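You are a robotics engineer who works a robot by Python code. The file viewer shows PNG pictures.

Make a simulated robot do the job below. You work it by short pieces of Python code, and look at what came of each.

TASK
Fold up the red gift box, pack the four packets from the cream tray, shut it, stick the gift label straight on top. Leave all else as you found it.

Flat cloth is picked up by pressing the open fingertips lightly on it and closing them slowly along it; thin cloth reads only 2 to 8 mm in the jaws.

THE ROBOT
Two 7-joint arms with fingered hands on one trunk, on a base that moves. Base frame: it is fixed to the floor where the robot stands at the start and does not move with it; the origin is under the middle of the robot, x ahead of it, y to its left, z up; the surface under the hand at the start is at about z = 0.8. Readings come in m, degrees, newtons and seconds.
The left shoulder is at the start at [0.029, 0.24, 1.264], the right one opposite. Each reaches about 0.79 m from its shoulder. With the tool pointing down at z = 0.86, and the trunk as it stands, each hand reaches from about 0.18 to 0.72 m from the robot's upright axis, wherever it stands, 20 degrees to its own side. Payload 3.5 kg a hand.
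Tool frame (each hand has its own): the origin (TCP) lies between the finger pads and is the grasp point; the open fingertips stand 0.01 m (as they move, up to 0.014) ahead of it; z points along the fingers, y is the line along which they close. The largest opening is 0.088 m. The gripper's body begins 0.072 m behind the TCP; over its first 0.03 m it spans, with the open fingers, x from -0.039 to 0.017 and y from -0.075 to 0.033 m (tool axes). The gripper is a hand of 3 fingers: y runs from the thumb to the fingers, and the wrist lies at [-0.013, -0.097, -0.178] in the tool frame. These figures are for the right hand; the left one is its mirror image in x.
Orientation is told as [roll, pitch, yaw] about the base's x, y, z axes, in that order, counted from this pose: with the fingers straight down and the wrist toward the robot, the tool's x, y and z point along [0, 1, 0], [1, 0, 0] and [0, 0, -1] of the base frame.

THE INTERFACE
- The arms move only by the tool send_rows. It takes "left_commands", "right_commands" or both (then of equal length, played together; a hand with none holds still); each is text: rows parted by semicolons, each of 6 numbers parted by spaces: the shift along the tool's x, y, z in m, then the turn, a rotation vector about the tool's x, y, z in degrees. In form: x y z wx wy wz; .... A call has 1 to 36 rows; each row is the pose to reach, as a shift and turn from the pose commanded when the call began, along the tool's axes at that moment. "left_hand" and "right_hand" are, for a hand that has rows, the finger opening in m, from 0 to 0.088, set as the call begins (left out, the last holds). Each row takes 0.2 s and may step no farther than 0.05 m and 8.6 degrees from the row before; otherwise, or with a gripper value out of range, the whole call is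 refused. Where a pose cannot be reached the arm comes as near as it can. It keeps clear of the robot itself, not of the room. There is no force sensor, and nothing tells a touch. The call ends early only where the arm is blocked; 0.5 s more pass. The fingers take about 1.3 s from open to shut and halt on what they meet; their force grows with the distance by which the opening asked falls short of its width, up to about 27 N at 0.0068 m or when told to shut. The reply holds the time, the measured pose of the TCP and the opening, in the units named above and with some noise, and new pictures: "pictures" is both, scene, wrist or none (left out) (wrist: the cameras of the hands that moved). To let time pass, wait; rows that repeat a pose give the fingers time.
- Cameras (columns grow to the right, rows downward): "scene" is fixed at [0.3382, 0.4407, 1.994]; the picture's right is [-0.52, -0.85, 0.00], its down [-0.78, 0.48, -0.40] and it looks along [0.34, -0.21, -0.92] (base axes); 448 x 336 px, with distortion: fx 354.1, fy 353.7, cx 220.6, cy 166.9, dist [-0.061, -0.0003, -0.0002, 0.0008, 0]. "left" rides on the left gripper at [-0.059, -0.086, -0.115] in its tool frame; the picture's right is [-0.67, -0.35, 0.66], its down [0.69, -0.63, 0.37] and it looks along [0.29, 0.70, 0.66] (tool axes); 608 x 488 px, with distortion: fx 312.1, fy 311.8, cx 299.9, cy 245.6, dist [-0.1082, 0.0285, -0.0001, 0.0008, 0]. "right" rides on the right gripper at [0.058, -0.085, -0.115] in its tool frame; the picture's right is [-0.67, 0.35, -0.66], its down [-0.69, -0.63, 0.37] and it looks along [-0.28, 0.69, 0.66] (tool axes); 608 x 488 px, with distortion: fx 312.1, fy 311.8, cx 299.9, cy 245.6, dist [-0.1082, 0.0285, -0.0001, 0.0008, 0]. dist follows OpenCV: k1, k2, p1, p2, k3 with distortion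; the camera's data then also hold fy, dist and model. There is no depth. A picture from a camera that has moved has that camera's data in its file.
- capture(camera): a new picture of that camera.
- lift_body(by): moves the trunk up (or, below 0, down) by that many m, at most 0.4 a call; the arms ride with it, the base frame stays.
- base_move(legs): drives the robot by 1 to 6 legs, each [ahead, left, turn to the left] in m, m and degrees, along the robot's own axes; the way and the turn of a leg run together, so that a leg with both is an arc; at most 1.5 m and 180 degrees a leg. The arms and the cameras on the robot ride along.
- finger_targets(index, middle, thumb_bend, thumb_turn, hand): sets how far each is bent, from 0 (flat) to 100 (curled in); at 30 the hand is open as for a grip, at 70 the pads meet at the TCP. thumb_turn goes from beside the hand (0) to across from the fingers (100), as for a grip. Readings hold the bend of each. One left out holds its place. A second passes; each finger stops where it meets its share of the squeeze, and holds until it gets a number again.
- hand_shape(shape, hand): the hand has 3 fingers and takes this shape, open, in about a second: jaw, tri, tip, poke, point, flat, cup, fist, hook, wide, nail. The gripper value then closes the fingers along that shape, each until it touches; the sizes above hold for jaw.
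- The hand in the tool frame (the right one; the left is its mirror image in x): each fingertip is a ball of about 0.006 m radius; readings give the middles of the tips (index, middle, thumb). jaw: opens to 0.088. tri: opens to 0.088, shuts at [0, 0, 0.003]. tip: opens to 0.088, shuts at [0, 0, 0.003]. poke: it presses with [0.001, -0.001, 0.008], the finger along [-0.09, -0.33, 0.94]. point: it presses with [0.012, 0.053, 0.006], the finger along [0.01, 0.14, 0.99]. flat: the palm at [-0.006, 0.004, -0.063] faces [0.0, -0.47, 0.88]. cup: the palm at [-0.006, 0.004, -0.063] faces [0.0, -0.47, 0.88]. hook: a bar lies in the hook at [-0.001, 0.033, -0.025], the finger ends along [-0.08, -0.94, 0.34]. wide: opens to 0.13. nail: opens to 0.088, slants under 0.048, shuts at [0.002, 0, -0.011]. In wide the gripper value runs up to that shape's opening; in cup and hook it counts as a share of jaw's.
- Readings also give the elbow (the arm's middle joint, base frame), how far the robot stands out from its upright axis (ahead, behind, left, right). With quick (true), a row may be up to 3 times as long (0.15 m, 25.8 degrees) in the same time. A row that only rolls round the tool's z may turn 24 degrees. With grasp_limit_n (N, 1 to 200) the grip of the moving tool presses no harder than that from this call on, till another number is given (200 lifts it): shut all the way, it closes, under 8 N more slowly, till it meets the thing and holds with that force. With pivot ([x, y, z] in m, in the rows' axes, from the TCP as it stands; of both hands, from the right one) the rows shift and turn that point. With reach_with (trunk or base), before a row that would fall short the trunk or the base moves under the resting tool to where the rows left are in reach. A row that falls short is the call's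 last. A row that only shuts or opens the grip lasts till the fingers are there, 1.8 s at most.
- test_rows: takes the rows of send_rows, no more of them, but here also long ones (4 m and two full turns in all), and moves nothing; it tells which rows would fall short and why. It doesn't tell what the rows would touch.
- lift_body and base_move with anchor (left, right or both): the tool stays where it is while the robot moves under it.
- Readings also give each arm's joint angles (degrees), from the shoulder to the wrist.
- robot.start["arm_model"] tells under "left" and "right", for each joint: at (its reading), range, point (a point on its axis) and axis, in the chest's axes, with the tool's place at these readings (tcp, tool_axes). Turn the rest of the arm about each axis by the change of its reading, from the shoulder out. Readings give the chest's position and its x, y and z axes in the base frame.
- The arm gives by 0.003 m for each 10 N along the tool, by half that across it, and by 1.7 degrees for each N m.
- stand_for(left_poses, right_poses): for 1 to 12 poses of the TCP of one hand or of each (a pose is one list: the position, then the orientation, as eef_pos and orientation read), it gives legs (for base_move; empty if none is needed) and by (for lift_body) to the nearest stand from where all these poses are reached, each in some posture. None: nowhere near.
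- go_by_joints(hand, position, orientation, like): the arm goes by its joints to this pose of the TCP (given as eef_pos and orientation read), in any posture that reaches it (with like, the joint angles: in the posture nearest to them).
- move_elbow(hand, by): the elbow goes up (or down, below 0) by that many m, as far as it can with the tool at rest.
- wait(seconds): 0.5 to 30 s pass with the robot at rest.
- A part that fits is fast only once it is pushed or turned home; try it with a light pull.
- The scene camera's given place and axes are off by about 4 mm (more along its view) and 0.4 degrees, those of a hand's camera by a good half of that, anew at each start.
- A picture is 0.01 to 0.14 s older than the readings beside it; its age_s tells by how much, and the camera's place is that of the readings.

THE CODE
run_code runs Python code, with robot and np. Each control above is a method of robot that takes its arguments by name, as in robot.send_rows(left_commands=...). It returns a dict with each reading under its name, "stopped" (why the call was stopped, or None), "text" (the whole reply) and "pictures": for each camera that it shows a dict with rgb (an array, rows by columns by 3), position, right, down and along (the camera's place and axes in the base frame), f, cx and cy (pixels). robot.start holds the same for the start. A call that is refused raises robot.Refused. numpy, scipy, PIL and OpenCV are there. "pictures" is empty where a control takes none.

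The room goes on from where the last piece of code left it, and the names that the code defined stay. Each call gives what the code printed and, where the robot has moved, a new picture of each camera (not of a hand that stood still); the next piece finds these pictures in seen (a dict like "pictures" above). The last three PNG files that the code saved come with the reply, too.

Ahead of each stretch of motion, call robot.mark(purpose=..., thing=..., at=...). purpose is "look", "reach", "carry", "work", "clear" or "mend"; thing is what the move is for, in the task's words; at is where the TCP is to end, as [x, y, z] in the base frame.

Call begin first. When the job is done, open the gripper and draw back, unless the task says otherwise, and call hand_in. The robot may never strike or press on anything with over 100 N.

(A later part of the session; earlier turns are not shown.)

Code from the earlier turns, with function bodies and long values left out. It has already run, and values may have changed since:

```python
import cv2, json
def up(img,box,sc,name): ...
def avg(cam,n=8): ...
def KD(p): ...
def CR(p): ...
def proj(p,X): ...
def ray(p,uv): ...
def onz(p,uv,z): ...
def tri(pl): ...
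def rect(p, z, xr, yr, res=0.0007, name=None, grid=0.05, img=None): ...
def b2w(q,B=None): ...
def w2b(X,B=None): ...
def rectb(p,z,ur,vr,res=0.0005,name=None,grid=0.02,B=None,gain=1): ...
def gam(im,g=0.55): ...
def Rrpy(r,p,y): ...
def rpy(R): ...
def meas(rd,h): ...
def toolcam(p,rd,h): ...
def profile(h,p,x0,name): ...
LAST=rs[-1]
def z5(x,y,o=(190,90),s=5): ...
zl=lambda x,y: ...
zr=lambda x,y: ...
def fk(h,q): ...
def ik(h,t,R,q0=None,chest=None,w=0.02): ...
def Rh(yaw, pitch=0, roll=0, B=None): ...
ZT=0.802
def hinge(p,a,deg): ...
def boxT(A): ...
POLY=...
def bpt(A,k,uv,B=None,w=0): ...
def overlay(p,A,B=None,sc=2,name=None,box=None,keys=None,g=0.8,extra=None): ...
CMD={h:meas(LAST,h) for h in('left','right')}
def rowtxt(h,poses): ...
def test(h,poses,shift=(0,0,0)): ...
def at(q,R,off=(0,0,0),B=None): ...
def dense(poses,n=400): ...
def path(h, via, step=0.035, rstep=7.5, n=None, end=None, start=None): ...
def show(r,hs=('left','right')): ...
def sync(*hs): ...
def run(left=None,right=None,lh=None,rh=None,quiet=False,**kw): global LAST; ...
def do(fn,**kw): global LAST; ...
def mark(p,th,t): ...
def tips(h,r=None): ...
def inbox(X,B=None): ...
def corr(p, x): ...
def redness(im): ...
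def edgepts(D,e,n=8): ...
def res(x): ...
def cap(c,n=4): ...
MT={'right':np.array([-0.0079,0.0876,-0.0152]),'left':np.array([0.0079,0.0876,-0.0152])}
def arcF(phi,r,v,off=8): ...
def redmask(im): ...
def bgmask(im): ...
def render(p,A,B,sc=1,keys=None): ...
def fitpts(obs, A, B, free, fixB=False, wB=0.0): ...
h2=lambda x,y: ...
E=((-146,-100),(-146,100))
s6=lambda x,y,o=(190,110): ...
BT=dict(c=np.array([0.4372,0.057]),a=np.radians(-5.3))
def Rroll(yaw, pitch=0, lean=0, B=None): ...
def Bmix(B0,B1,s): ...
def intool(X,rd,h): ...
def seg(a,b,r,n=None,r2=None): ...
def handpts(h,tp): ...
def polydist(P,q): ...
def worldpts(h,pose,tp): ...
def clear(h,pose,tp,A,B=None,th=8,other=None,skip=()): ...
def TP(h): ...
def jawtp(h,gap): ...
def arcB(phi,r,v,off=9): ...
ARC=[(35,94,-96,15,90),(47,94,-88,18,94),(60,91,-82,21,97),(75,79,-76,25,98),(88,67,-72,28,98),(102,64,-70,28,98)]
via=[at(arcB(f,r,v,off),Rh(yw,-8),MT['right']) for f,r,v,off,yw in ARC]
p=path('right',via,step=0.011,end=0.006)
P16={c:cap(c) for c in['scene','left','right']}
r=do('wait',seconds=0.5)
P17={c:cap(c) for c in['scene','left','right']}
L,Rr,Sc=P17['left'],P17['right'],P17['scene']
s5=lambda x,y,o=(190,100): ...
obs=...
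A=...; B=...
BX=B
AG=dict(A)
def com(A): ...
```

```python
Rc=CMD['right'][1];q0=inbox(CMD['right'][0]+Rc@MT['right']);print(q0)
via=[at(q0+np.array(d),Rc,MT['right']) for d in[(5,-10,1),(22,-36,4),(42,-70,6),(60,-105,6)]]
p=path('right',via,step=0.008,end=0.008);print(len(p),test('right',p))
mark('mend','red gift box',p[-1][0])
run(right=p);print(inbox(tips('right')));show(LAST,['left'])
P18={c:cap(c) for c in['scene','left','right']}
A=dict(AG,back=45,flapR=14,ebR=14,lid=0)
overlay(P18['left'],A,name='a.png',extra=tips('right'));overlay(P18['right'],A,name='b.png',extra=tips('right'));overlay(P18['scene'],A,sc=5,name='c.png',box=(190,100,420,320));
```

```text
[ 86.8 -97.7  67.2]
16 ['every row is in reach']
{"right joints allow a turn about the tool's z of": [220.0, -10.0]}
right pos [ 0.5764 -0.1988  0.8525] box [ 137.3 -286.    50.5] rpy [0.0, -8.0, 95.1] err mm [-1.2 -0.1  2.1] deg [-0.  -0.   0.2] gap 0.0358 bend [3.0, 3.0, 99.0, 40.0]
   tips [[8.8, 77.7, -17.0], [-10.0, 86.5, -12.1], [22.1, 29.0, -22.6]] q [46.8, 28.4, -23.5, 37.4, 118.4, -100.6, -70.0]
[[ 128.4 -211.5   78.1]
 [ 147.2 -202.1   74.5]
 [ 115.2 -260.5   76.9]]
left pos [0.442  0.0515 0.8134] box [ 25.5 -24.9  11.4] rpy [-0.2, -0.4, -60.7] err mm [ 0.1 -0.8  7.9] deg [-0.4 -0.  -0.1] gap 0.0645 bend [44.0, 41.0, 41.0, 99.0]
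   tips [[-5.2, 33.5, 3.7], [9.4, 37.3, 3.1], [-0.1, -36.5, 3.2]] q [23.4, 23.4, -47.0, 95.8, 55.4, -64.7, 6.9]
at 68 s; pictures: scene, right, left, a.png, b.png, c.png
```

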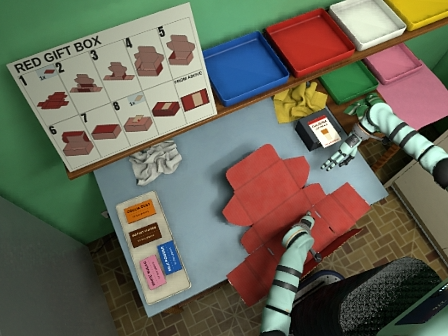

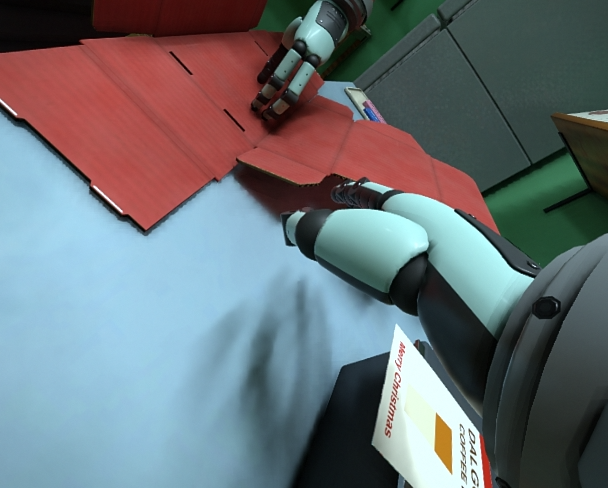

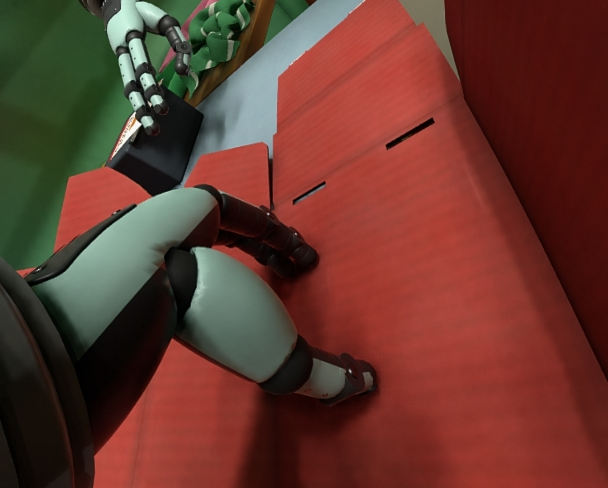

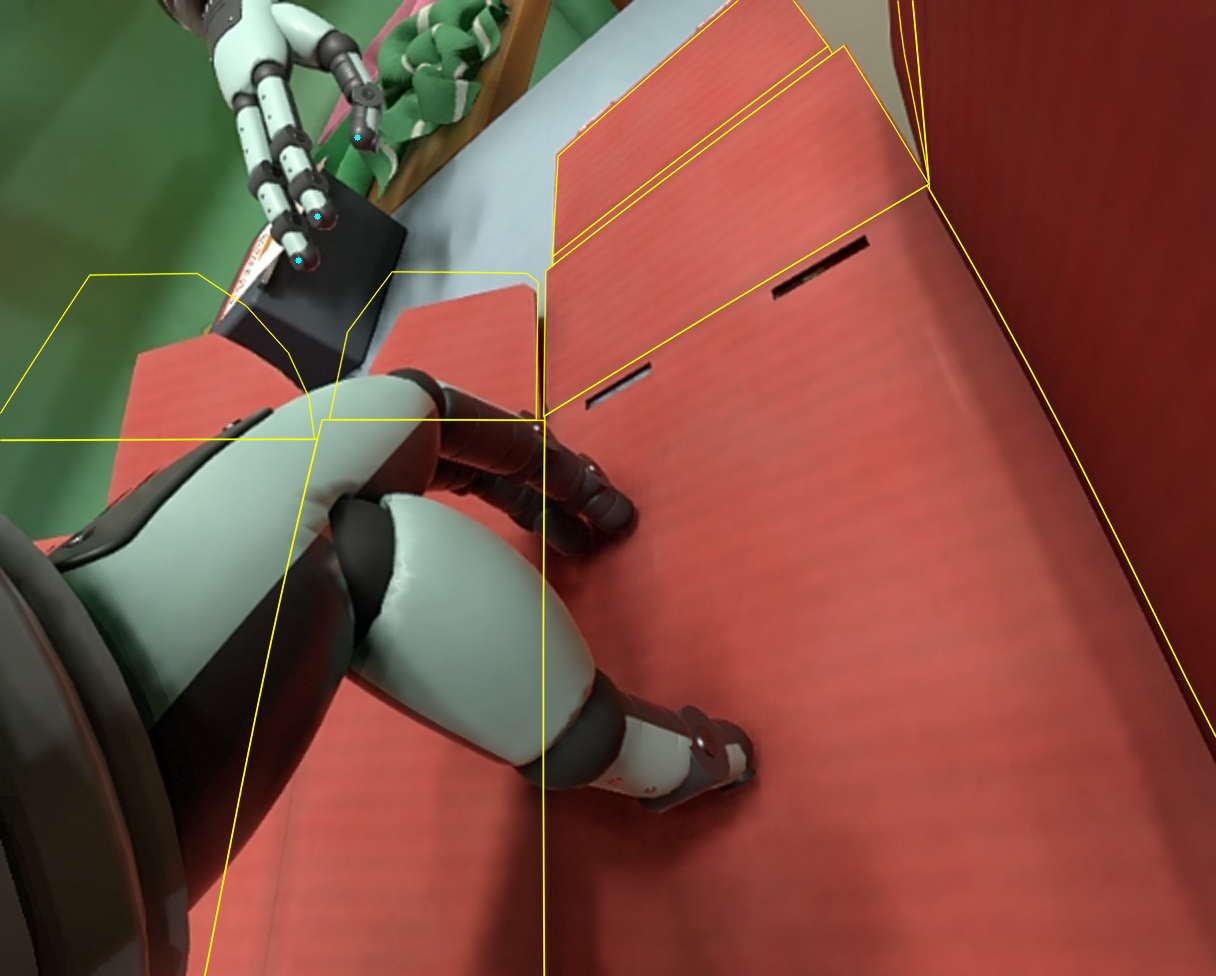

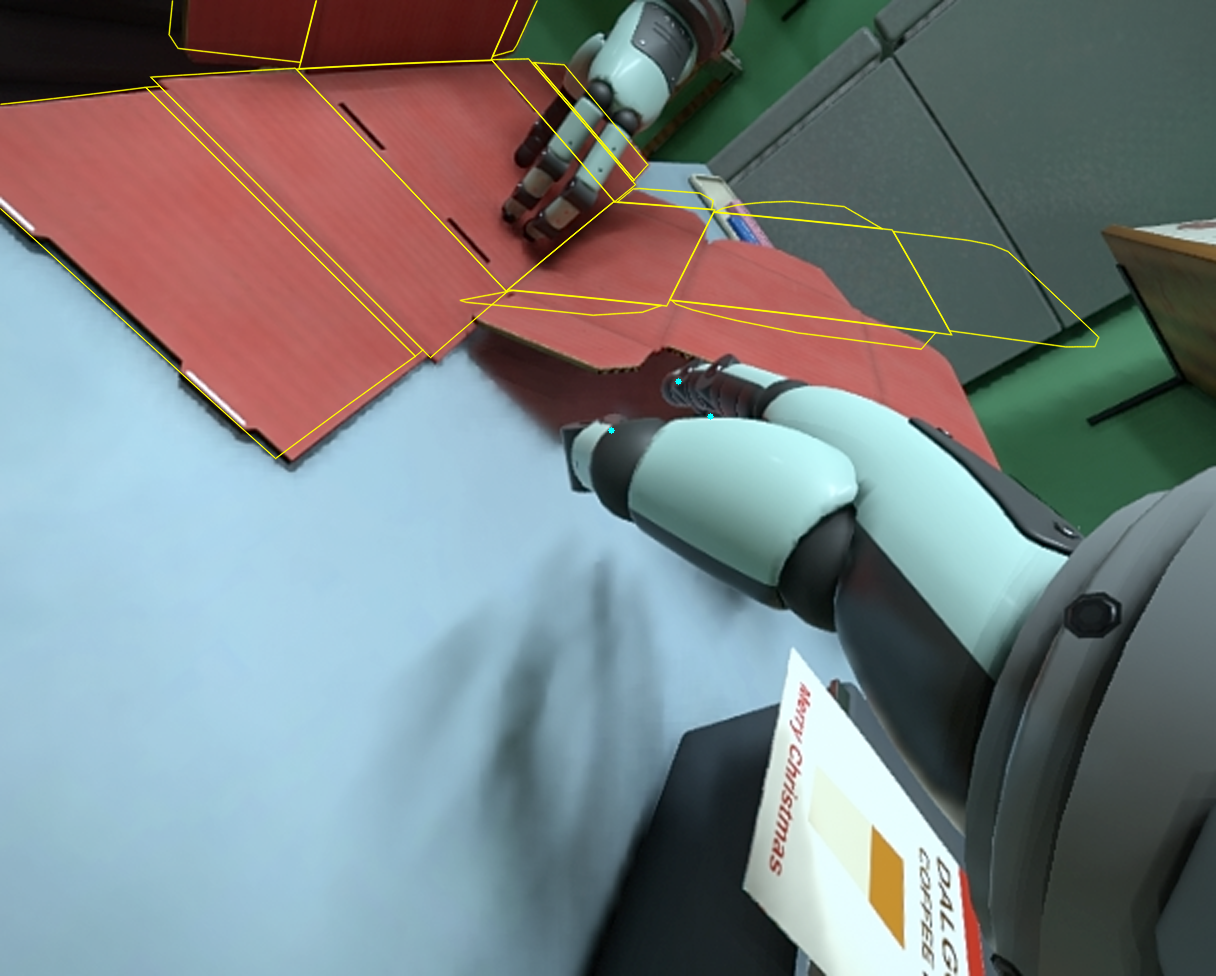

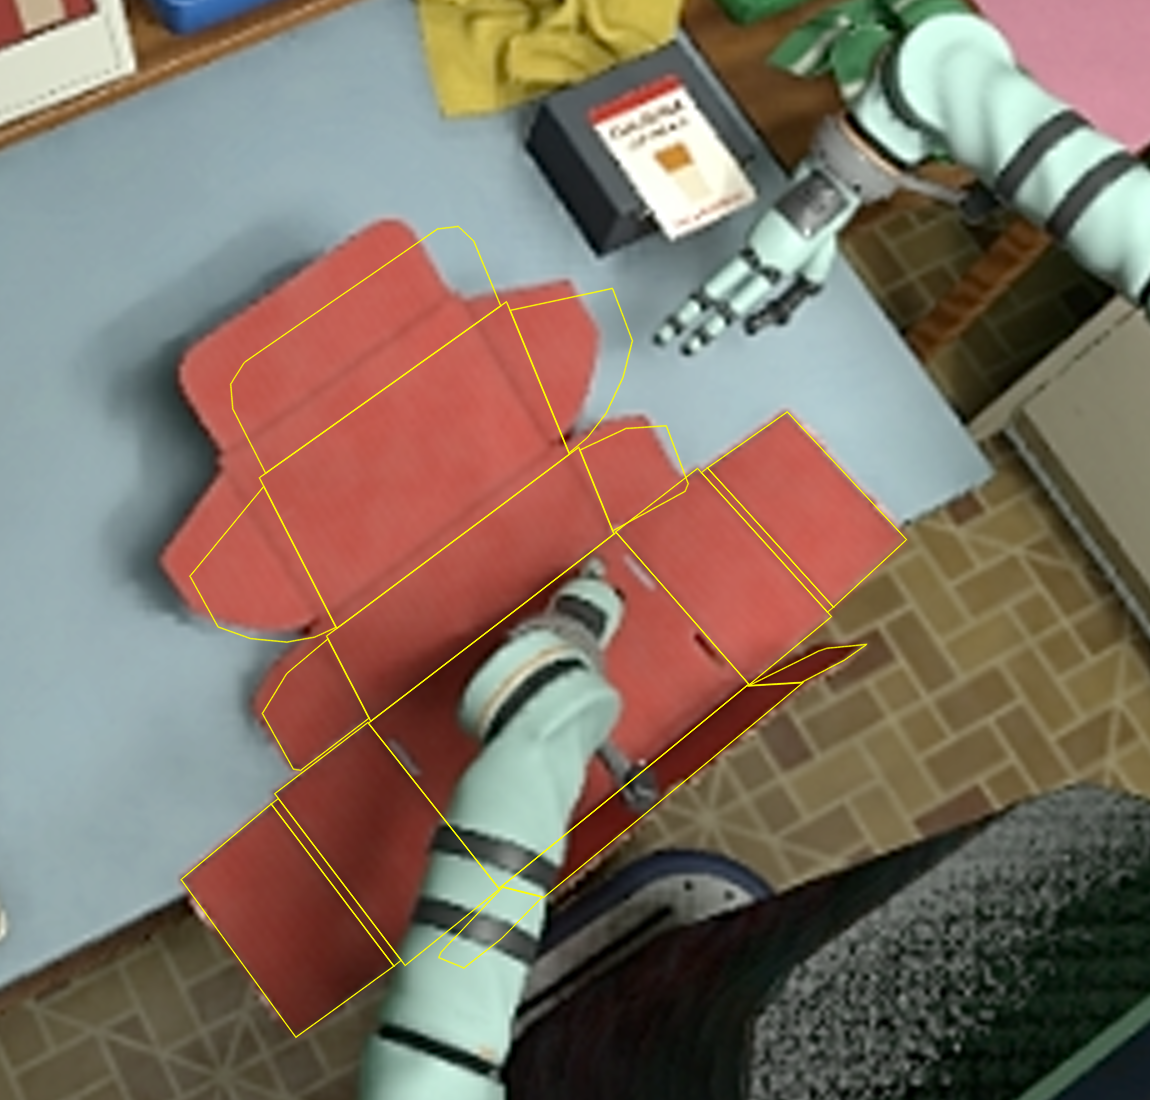

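```python
L,Rr,Sc=P18['left'],P18['right'],P18['scene']
obs=[(L,h2(586,406),'base',(49,-107)),(L,h2(868,241),'base',(-49,-107)),(Sc,s5(184,880),'inL',(60.5,275)),(Sc,s5(297,1033),'inL',(-60.5,275)),(L,h2(558,155),'inR',(60.5,-275)),
(L,h2(402,310),'ebR',(127,-173)),(Rr,h2(600,370),'ebR',(127,-173)),(Rr,h2(706,243),'back',(146,106)),(Rr,h2(668,348),'back',(146,-106)),(L,h2(138,355),'flapR',(245,-171)),(Sc,s5(570,281),'flapR',(245,-171)),(Sc,s5(161,562),'flapL',(245,171)),(Sc,s5(457,298),'lid',(274,-102)),(Sc,s5(219,456),'lid',(274,102))]
A,B=fitpts(obs,dict(AG,back=30,flapR=14,ebR=14,lid=0),BX,['back','lid','flapR','ebR'])
BX=B;AG=dict(A)
BT2=dict(c=np.array([0.445,0.071]),a=np.radians(-5.3))
ph=np.radians(A['back']);zt=10.5;ut=67.5+(zt*np.cos(ph)-6.5)/np.sin(ph);print('contact u',ut)
```

```text
c [0.414  0.0741] yaw 5.14 {'back': 27.2, 'lid': 1.6, 'flapR': 25.5, 'ebR': 11.7} res [1.  1.2 1.8 3.  0.3 1.3 2.6 1.2 5.7 0.4 1.4 2.8 3.3 3.7]
contact u 73.69388983590537
at 68 s; pictures: none, as the robot has not moved
```

```python
via=[at((24,-22,20),CMD['left'][1]),at((40,25,22),Rh(-85,0)),at((58,55,14.5),Rh(-96.6,0))]
for s_,sa in[(0,0),(0.3,0.35),(0.65,0.72),(1,1)]:
    Bm=Bmix(BX,BT2,s_);Bm['a']=BX['a']*(1-sa)+BT2['a']*sa
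    via.append(at((68+2*s_,55,13.5),Rh(-96.6,0,B=Bm),B=Bm))
p=path('left',via,step=0.012,end=0.003);print(len(p),test('left',p))
mark('mend','red gift box',p[-1][0])
run(left=p,lh=0.06);print(inbox(tips('left'),BT2))
P19={c:cap(c) for c in['scene','left','right']}
overlay(P19['left'],AG,BT2,name='a.png',extra=tips('left'));overlay(P19['right'],AG,BT2,name='b.png',extra=tips('right'));overlay(P19['scene'],AG,BT2,sc=5,name='c.png',box=(190,100,420,320));
```

```text
15 ['every row is in reach']
{"left joints allow a turn about the tool's z of": [40.0, -140.0]}
left pos [0.5183 0.1198 0.8155] box [108.   36.2  13.5] rpy [0.1, -0.2, -102.0] err mm [-1.5  0.5  0. ] deg [-0.2 -0.1 -0.1] gap 0.0594 bend [43.0, 43.0, 43.0, 99.0]
   tips [[-4.6, 36.0, 2.9], [10.2, 36.3, 3.1], [0.2, -36.6, 1.5]] q [43.5, 25.4, -47.2, 61.8, 108.1, -80.0, -56.4]
[[59.7 20.1 10.7]
 [74.4 18.1 10.5]
 [72.9 91.7 11.9]]
at 71 s; pictures: scene, left, a.png, b.png, c.png
```

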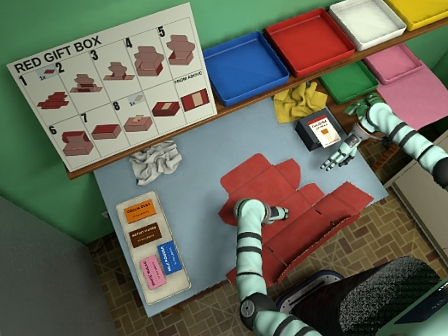

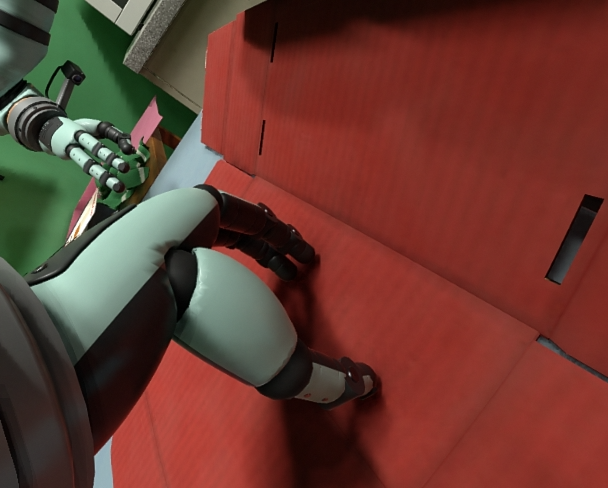

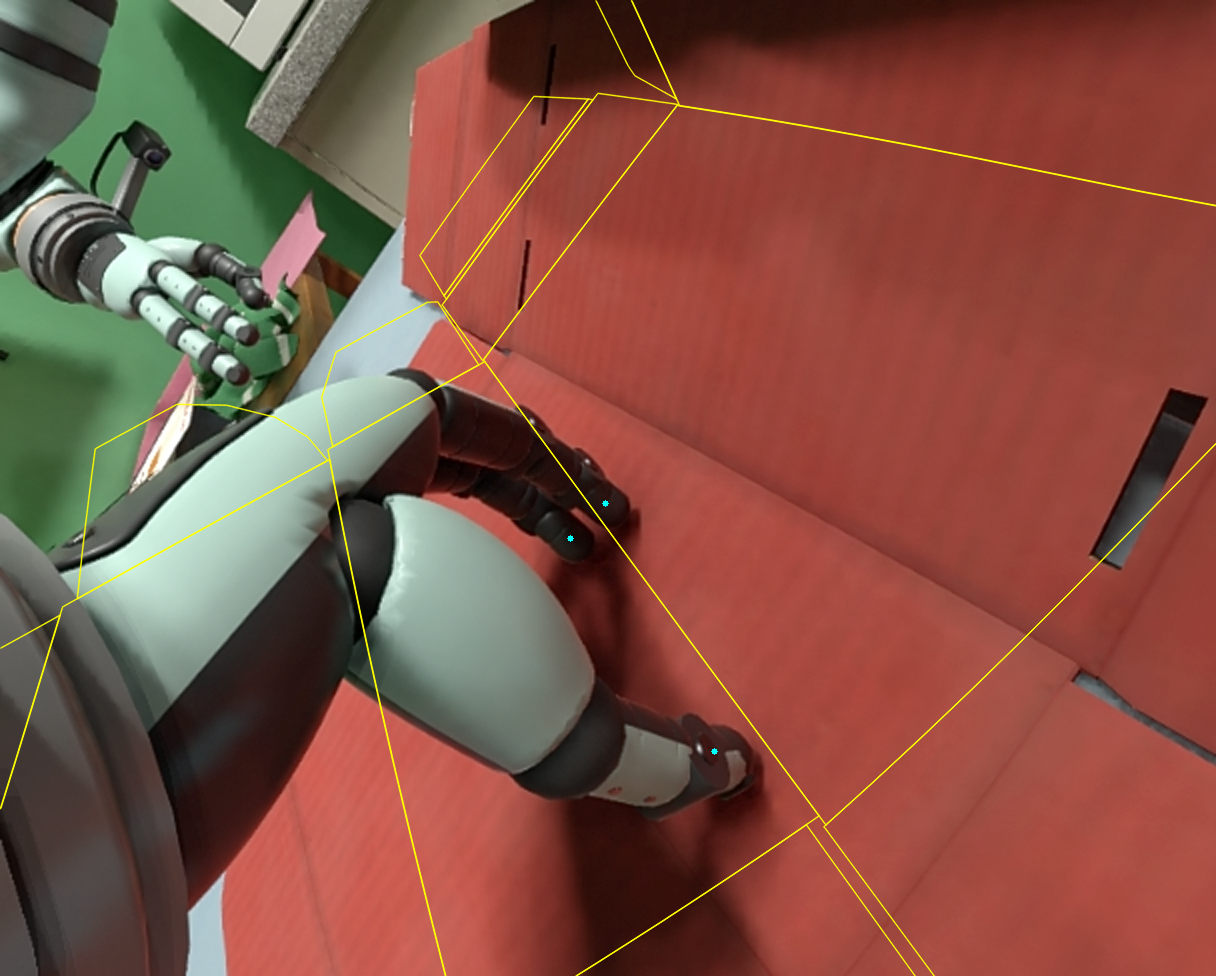

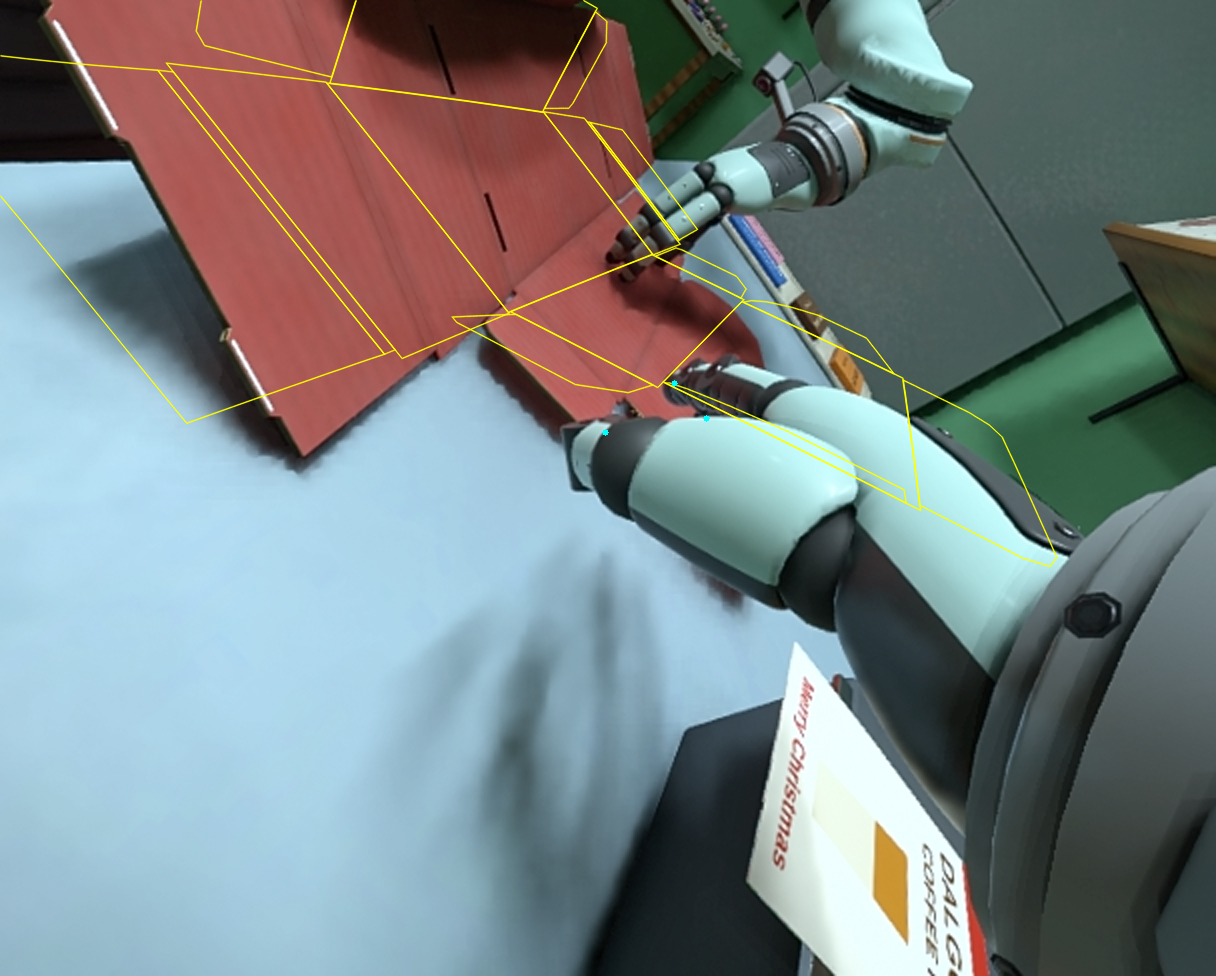

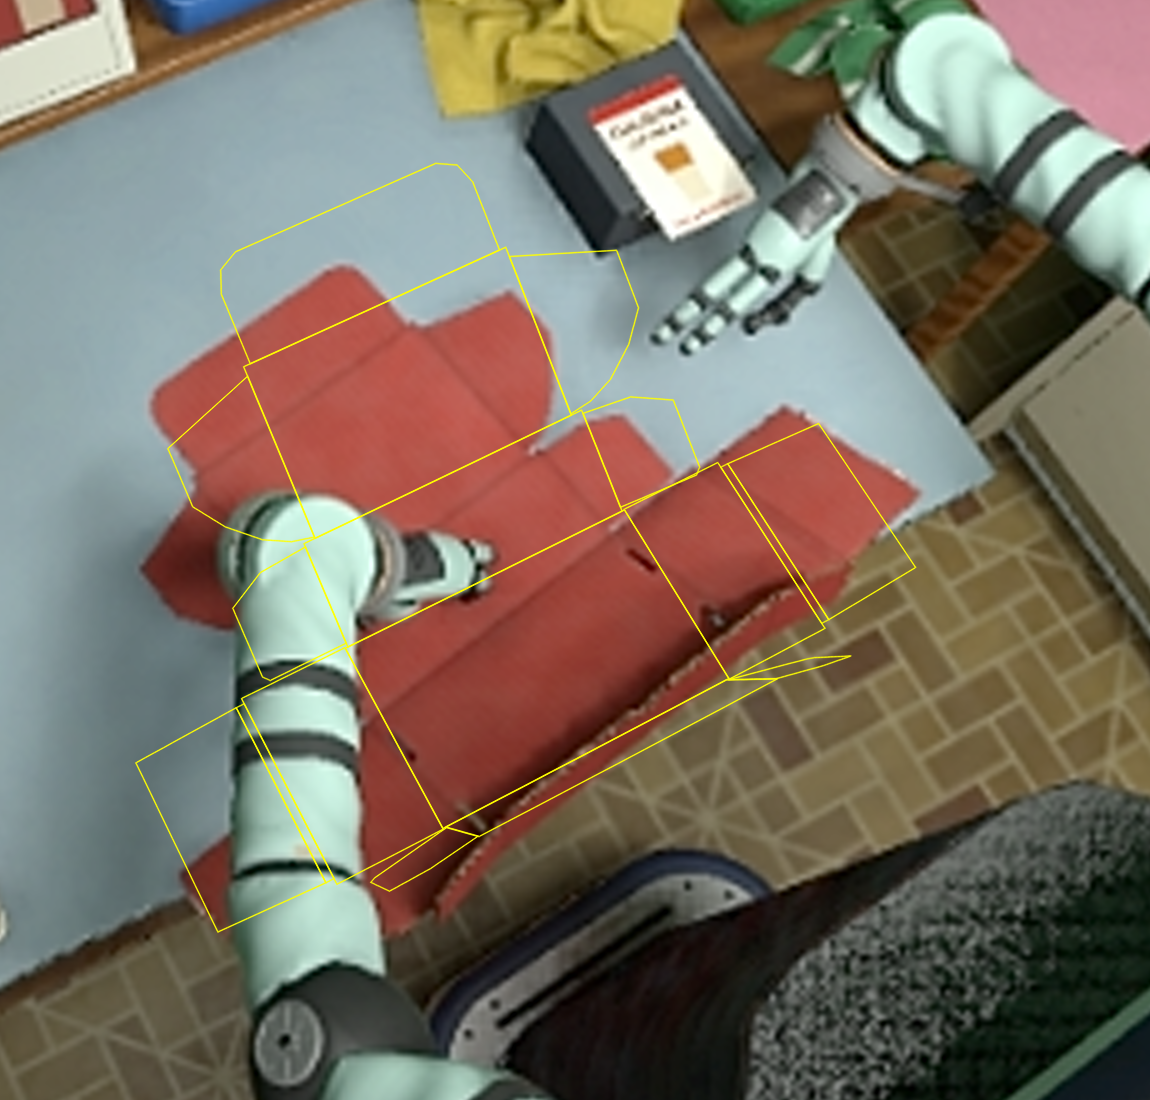

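```python
_boxT=boxT
def boxT(A):
    T=_boxT(A)
    if A.get('rock'):
        H=hinge([67.5,0,-2],[0,1,0],A['rock']);T={k:H@v for k,v in T.items()}
    return T
L,Rr,Sc=P19['left'],P19['right'],P19['scene']
obs=[(Rr,h2(302,456),'inR',(60.5,-275)),(Rr,h2(487,195),'base',(21.5,-107)),(Rr,h2(505,250),'base',(49,-107)),(Rr,h2(432,27),'base',(-49,-107)),(L,h2(1105,562),'base',(49,107)),(L,h2(1188,393),'base',(21.5,107)),(L,h2(1078,675),'base',(68.5,110.5)),(L,h2(418,70),'inR',(-60.5,-275)),
(Sc,s5(141,570),'flapL',(245,171)),(Sc,s5(412,324),'lid',(274,-102)),(Sc,s5(180,877),'inL',(60.5,275))]
A,B=fitpts(obs,dict(AG,back=35,rock=35,lid=0),BX,['back','rock']);BX=B;AR=dict(A)
print(inbox(b2w(np.array([[-0.022,v,ZT] for v in(-0.27,-0.11,0,0.11,0.27)]),BT)))
RH=Rh(55,0);PH=at((24,-233,11.3),RH)
print(test('right',[PH]))
for f in(60,90,120,146): print(f,clear('right',PH,jawtp('right',0.058),dict(AG,back=f,flapR=15,ebR=5),th=10,skip=['inR','spR','outR']))
TPL=np.array([[-9,77.5,-16.5],[8,86,-13],[-8,22,-16]]);MT['left']=TPL[1]/1000
ARC=[(27,128,135,26,-88,-12),(27,128,92,22,-88,-12),(40,126,88,20,-92,-14),(55,124,85,22,-97,-14),(70,120,82,25,-101,-14),(84,100,78,27,-103,-12),(90,68,72,28,-103,-8),(105,60,70,27,-102,-3),(120,57,70,24,-100,3),(135,55,70,20,-98,8),(147,54,70,16,-96,10)]
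for f,r_,v,off,yw,pt in ARC:
    ps=at(arcB(f,r_,v,off),Rh(yw,pt),MT['left']);print(f,clear('left',ps,TPL,dict(AG,back=f),th=5),test('left',[ps])[0][:150])
```

```text
c [0.4153 0.0745] yaw 5.53 {'back': 28.8, 'rock': 28.6} res [1.7 1.7 0.8 2.3 0.7 0.6 0.8 4.  1.7 0.2 1.2]
[[ -52.2 -280.6    0. ]
 [ -22.1 -123.4    0. ]
 [  -1.4  -15.4    0. ]
 [  19.2   92.7    0. ]
 [  49.3  249.8    0. ]]
['every row is in reach']
60 [(4, 'index', 'table'), (4, 'middle', 'table'), (5, 'thumb', 'table')]
90 [(4, 'index', 'table'), (4, 'middle', 'table'), (5, 'thumb', 'table')]
120 [(4, 'index', 'table'), (4, 'middle', 'table'), (5, 'thumb', 'table')]
146 [(4, 'index', 'table'), (4, 'middle', 'table'), (5, 'thumb', 'table')]
27 [(-5, 'middle', 'flapL', (207, 174, -5)), (-3, 'index', 'flapL', (187, 166, -4))] left hand would fall short: row 1 (row 1: the arm is stretched; short by 0.006 m and 1.0 degrees; the last pose is in reach with the trunk moved by -0
27 [(-9, 'middle', 'flapL', (207, 131, -1)), (-7, 'index', 'flapL', (185, 119, -3)), (-1, 'palm', 'flapL', (215, 166, 10)), (3, 'index', 'lid', (183, 110, -9))] every row is in reach
40 [(-9, 'middle', 'flapL', (215, 143, -1)), (-9, 'palm', 'flapL', (222, 163, 2)), (-8, 'index', 'flapL', (189, 116, -1)), (-1, 'index', 'lid', (185, 107, -6)), (4, 'middle', 'lid', (203, 109, -12))] every row is in reach
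55 [(-9, 'index', 'flapL', (202, 129, -1)), (-8, 'palm', 'flapL', (220, 171, 3)), (-1, 'index', 'lid', (188, 105, -7)), (2, 'middle', 'flapL', (227, 155, -13))] every row is in reach
70 [(-1, 'palm', 'flapL', (222, 164, -13)), (0, 'index', 'flapL', (202, 122, -11)), (2, 'index', 'lid', (189, 103, -11))] every row is in reach
84 [(4, 'index', 'lid', (166, 91, -13))] every row is in reach
90 [(4, 'index', 'back', (137, 85, -13))] every row is in reach
105 [(4, 'index', 'back', (133, 82, -13))] every row is in reach
120 [(3, 'index', 'back', (135, 81, -12))] every row is in reach
135 [(2, 'index', 'back', (136, 80, -11))] every row is in reach
147 [(1, 'index', 'back', (137, 79, -10))] every row is in reach
at 71 s; pictures: scene
```

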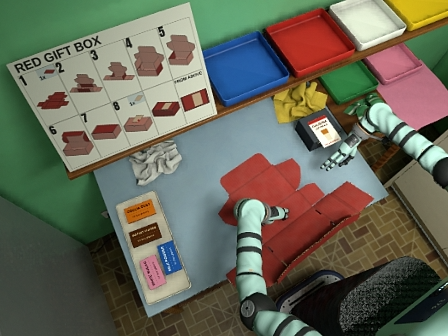

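```python
sync('left','right')
LS=Rh(-75,-6);PS=at((186,208,52),LS,MT['left'])
pl_=path('left',[at((105,45,45),CMD['left'][1]),at((130,170,65),Rh(-85,-3)),PS],step=0.035,end=0.015)
pr_=path('right',[at((70,-260,78),Rh(70,-4)),at((30,-236,72),RH),at((25,-233,50),RH)],step=0.02,n=len(pl_))
pr_+=path('right',[at((24,-233,20),RH),at((24,-233,2),RH)],step=0.01,end=0.003,start=pr_[-1])
print(len(pl_),len(pr_),test('left',pl_),test('right',pr_))
print([c for q in pr_[:len(pl_)] for c in clear('right',q,jawtp('right',0.058),AR,th=6)])
mark('mend','red gift box',pr_[-1][0])
run(left=pl_,right=pr_,rh=0.058);print(inbox(tips('right')))
mark('reach','red gift box',at(arcB(28,128,92,22),Rh(-85,-10),MT['left'])[0])
r=do('hand_shape',shape='point',hand='left');show(r,['left'])
P20={c:cap(c) for c in['scene','left','right']}
A=dict(AG,back=28)
overlay(P20['left'],A,name='a.png',extra=tips('left'));overlay(P20['right'],A,name='b.png',extra=tips('right'));overlay(P20['scene'],A,sc=5,name='c.png',box=(190,100,420,320));
```

```text
9 15 ['every row is in reach'] ['every row is in reach']
[(5, 'thumb', 'inR', (-12, -262, 12))]
{"left joints allow a turn about the tool's z of": [30.0, -210.0], "right joints allow a turn about the tool's z of": [90.0, -230.0]}
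left pos [0.5453 0.3755 0.8308] box [158.4 287.1  28.8] rpy [0.3, -6.2, -69.9] err mm [ 1.9  0.1 -1.3] deg [-0.1 -0.3 -0.4] gap 0.0594 bend [43.0, 43.0, 43.0, 99.0]
   tips [[-4.6, 36.0, 2.9], [10.2, 36.3, 3.1], [0.2, -36.6, 1.5]] q [31.0, 45.6, -27.6, 54.7, 122.2, -77.3, -64.6]
right pos [ 0.4606 -0.1515  0.813 ] box [  23.4 -229.3   11. ] rpy [-0.4, -0.2, 60.6] err mm [-1.   3.6  9. ] deg [-0.  -0.4  0.1] gap 0.0577 bend [44.0, 44.0, 44.0, 99.0]
   tips [[4.8, 33.6, 3.0], [-9.2, 35.0, 2.8], [-0.3, -35.4, 1.6]] q [13.4, 35.8, -28.0, 95.8, 76.5, -66.7, -19.4]
[[  38.7 -199.     8.1]
 [  51.  -205.8    8.4]
 [   3.4 -258.5    9.3]]
left pos [0.5452 0.3752 0.8311] box [158.3 286.8  29.1] rpy [0.4, -6.2, -69.9] err mm [ 1.8 -0.2 -1. ] deg [-0.  -0.4 -0.4] gap 0.0001 bend [27.0, 97.0, 98.0, 62.0]
   tips [[-12.0, 54.7, -0.9], [8.7, -6.0, -44.5], [-15.4, 27.9, -22.7]] q [31.0, 45.6, -27.6, 54.8, 122.2, -77.3, -64.6]
at 77 s; pictures: scene, right, left, a.png, b.png, c.png
```

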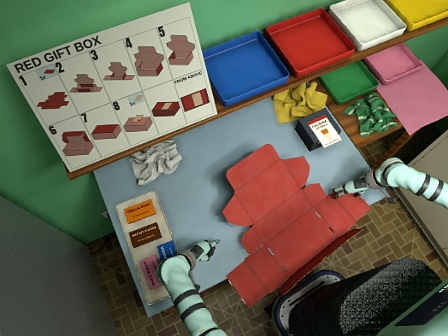

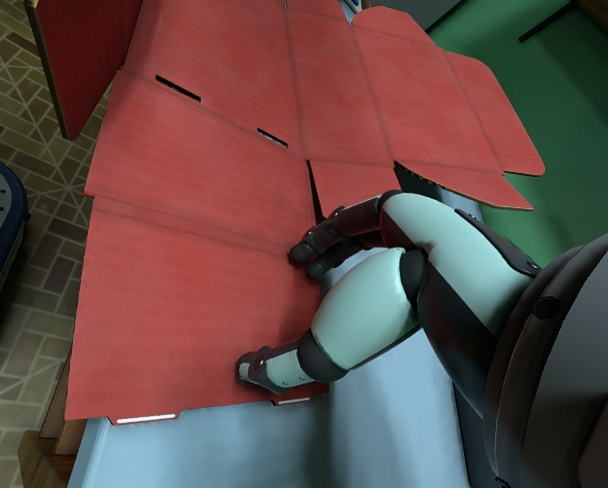

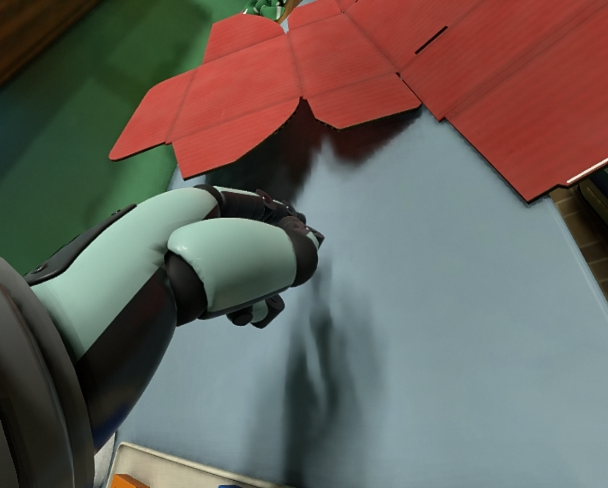

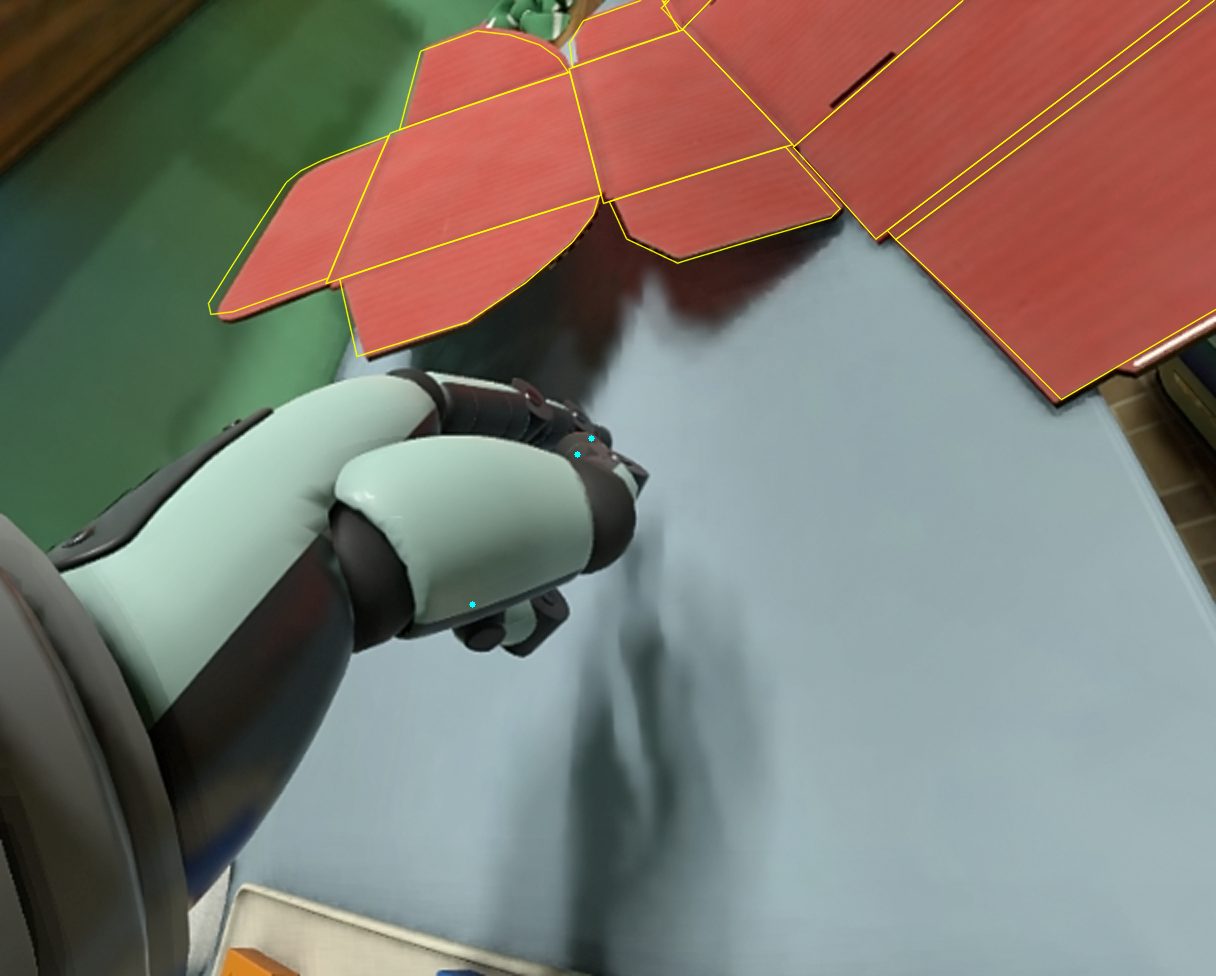

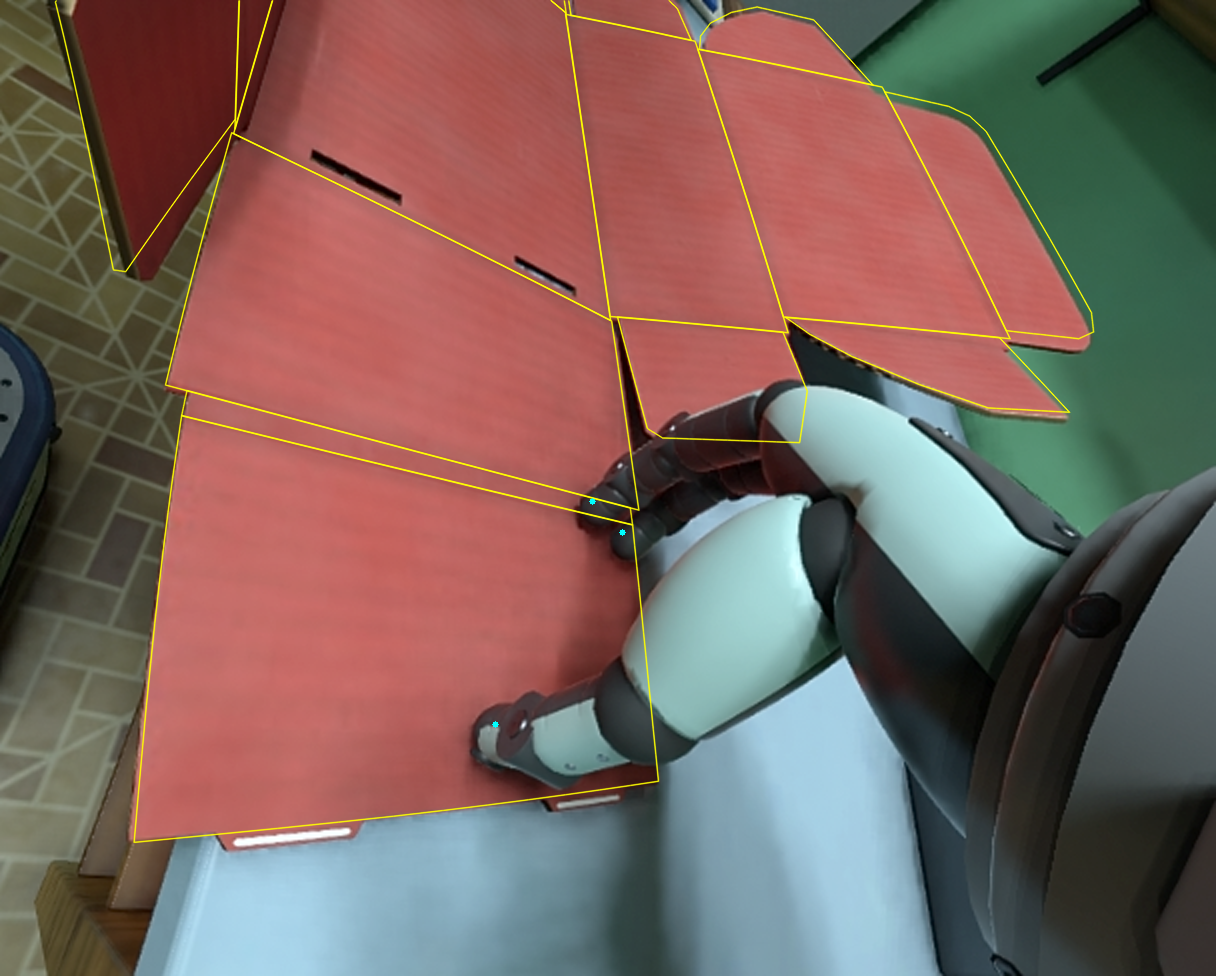

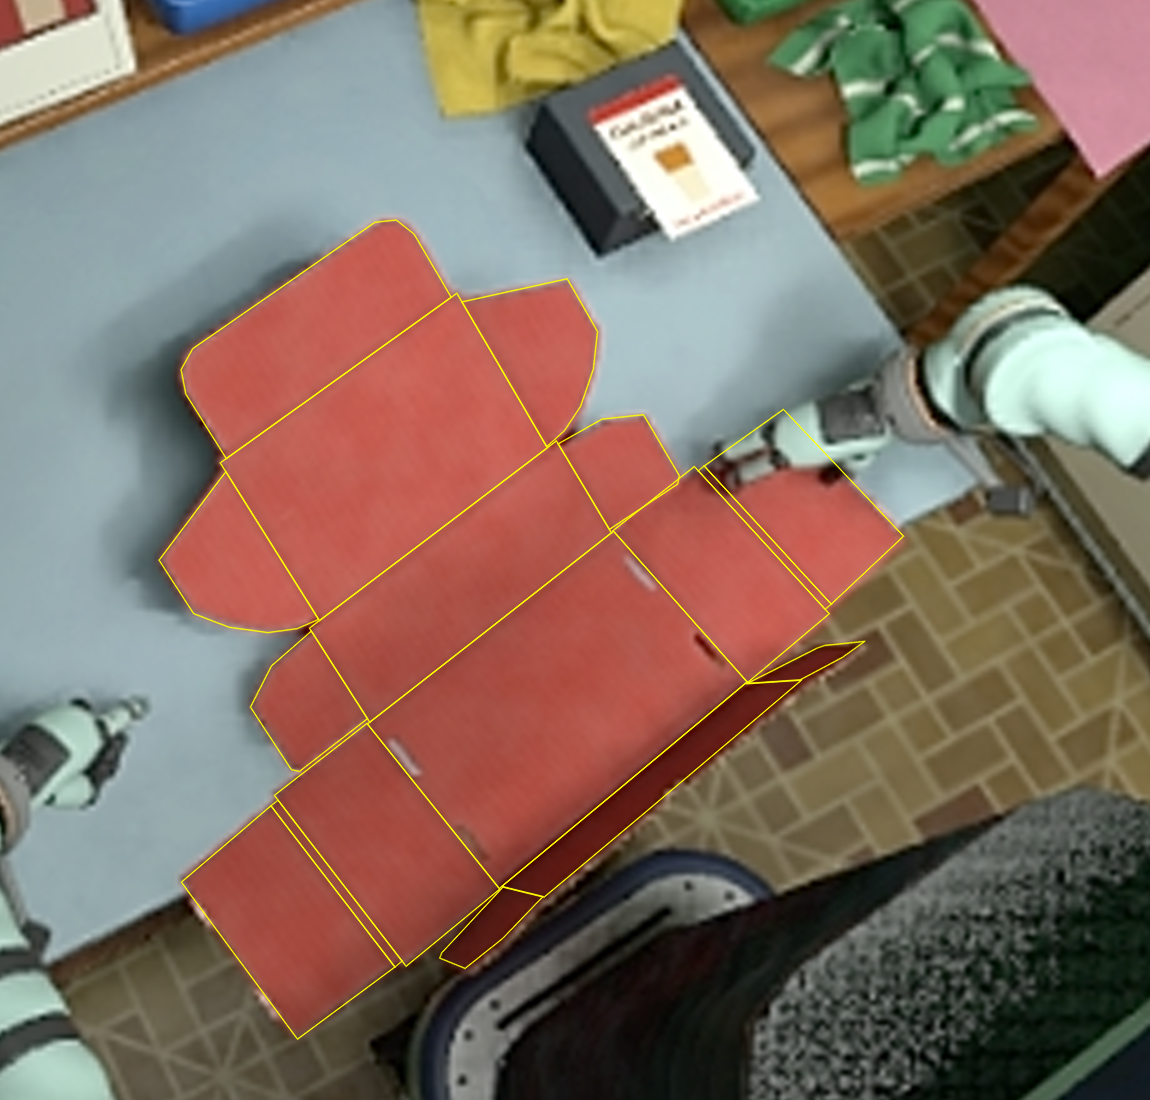

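```python
r=do('finger_targets',index=3,middle=3,hand='left');show(r,['left'])
AG['back']=27.5;AG['lid']=0
_handpts=handpts
def handpts(h,tp):
    P=_handpts(h,tp);s=1 if h=='right' else -1;t=np.array(tp[2],float)
    if t[1]>15:
        mcp=np.array([s*27,-8,-45.]);dip=np.array([s*(abs(t[0])+9),13,-22.])
        P['thumb']=np.r_[seg((s*8,-22,-78),mcp,12.5,r2=11),seg(mcp,dip,8.5),seg(dip,t,7.5,r2=6.5)]
    return P
MT['left']=np.array([0.008,0.086,-0.013])
ARC=[(27,132,140,26,-80,-8),(27,132,94,22,-86,-12),(40,130,90,21,-92,-14),(55,128,87,23,-97,-14),(70,124,84,26,-101,-14),(84,104,80,28,-103,-12),(90,70,76,28,-104,-8),(105,60,74,27,-103,-3),(120,57,72,24,-101,3),(135,55,72,20,-98,8),(147,54,72,16,-96,10)]
VIA=[at(arcB(f,r_,v,off),Rh(yw,pt),MT['left']) for f,r_,v,off,yw,pt in ARC]
for (f,*_),ps in zip(ARC,VIA): print(f,clear('left',ps,TP('left'),dict(AG,back=f),th=5))
p=path('left',[at((190,185,38),LS,MT['left'])]+VIA[:2],step=0.013)
print(len(p),test('left',p+VIA[2:]))
run(left=p);print(inbox(tips('left')))
mark('work','red gift box',VIA[5][0])
p=path('left',VIA[2:6],step=0.011,end=0.008)
run(left=p);print(inbox(tips('left')));show(LAST,['right'])
P21={c:cap(c,2) for c in['scene','left','right']}
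A=dict(AG,back=80)
overlay(P21['left'],A,name='a.png',extra=tips('left'));overlay(P21['right'],A,name='b.png',extra=tips('left'));overlay(P21['scene'],A,sc=5,name='c.png',box=(190,100,420,320));
```

```text
left pos [0.5452 0.3753 0.8312] box [158.3 286.9  29.2] rpy [0.4, -6.2, -69.9] err mm [ 1.8 -0.1 -0.9] deg [-0.  -0.4 -0.4] gap 0.0374 bend [3.0, 72.0, 100.0, 87.0]
   tips [[-8.5, 79.3, -16.6], [8.1, 13.8, -11.9], [-15.0, 26.2, -22.1]] q [31.0, 45.6, -27.6, 54.8, 122.2, -77.3, -64.6]
27 [(-6, 'index', 'flapL', (187, 164, -2))]
27 [(-8, 'index', 'flapL', (189, 121, -1)), (-8, 'middle', 'flapL', (206, 151, -3)), (2, 'index', 'lid', (186, 109, -9)), (3, 'palm', 'flapL', (216, 168, 14))]
40 [(-8, 'index', 'flapL', (193, 120, -1)), (-8, 'middle', 'flapL', (218, 154, -3)), (-8, 'palm', 'flapL', (226, 165, 3)), (-1, 'index', 'lid', (189, 107, -6)), (3, 'thumb', 'flapL', (174, 155, -12))]
55 [(-9, 'index', 'flapL', (207, 136, -1)), (-7, 'palm', 'flapL', (222, 168, 4)), (-1, 'index', 'lid', (192, 105, -8)), (1, 'middle', 'flapL', (231, 157, -11)), (3, 'thumb', 'flapL', (176, 159, -11))]
70 [(-2, 'palm', 'flapL', (226, 166, -12)), (0, 'index', 'flapL', (225, 161, -10)), (2, 'index', 'lid', (192, 103, -12)), (4, 'thumb', 'flapL', (176, 162, -13))]
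84 [(5, 'index', 'lid', (171, 91, -14))]
90 [(4, 'thumb', 'ebL', (135, 155, -15)), (5, 'index', 'back', (139, 87, -14))]
105 [(3, 'thumb', 'ebL', (135, 153, -14)), (4, 'index', 'back', (133, 84, -13))]
120 [(3, 'index', 'back', (134, 82, -12)), (4, 'thumb', 'ebL', (143, 149, -15))]
135 [(2, 'index', 'back', (136, 80, -11))]
147 [(1, 'index', 'back', (137, 80, -10))]
10 ['every row is in reach']
{"left joints allow a turn about the tool's z of": [0.0, -50.0]}
left pos [0.5817 0.2665 0.8122] box [184.2 175.1  10.2] rpy [0.1, -11.9, -80.7] err mm [2.7 0.7 1.7] deg [ 0.1 -0.1 -0.2] gap 0.0418 bend [0.0, 3.0, 100.0, 59.0]
   tips [[-9.3, 83.1, -22.9], [9.3, 85.9, -13.2], [-15.0, 26.2, -22.1]] q [43.5, 29.0, -28.3, 33.6, 122.8, -83.3, -76.0]
[[179.9  98.1  49.7]
 [198.8  94.6  40.8]
 [170.5 153.1  37.2]]
{"left joints allow a turn about the tool's z of": [170.0, -200.0]}
left pos [0.5185 0.2455 0.8719] box [119.2 160.3  69.9] rpy [0.1, -12.0, -97.5] err mm [ 2.6 -0.6  1.2] deg [-0.  -0.1 -0. ] gap 0.0302 bend [12.0, 3.0, 100.0, 59.0]
   tips [[-15.7, 70.3, -10.8], [9.3, 85.9, -13.2], [-15.0, 26.2, -22.1]] q [35.6, 39.4, -31.7, 65.7, 128.3, -94.2, -61.6]
[[ 88.9  99.   95.1]
 [110.   79.  100.7]
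 [ 99.8 143.2  96.9]]
right pos [ 0.4606 -0.1521  0.8122] box [  23.3 -229.9   10.2] rpy [-0.4, -0.4, 60.7] err mm [-1.   3.   8.2] deg [ 0.2 -0.5  0.2] gap 0.0596 bend [44.0, 44.0, 42.0, 99.0]
   tips [[5.0, 33.9, 3.2], [-9.5, 34.9, 3.1], [-0.1, -35.4, 3.0]] q [13.3, 36.0, -27.9, 96.1, 76.5, -66.8, -19.3]
at 84 s; pictures: scene, left, a.png, b.png, c.png
```

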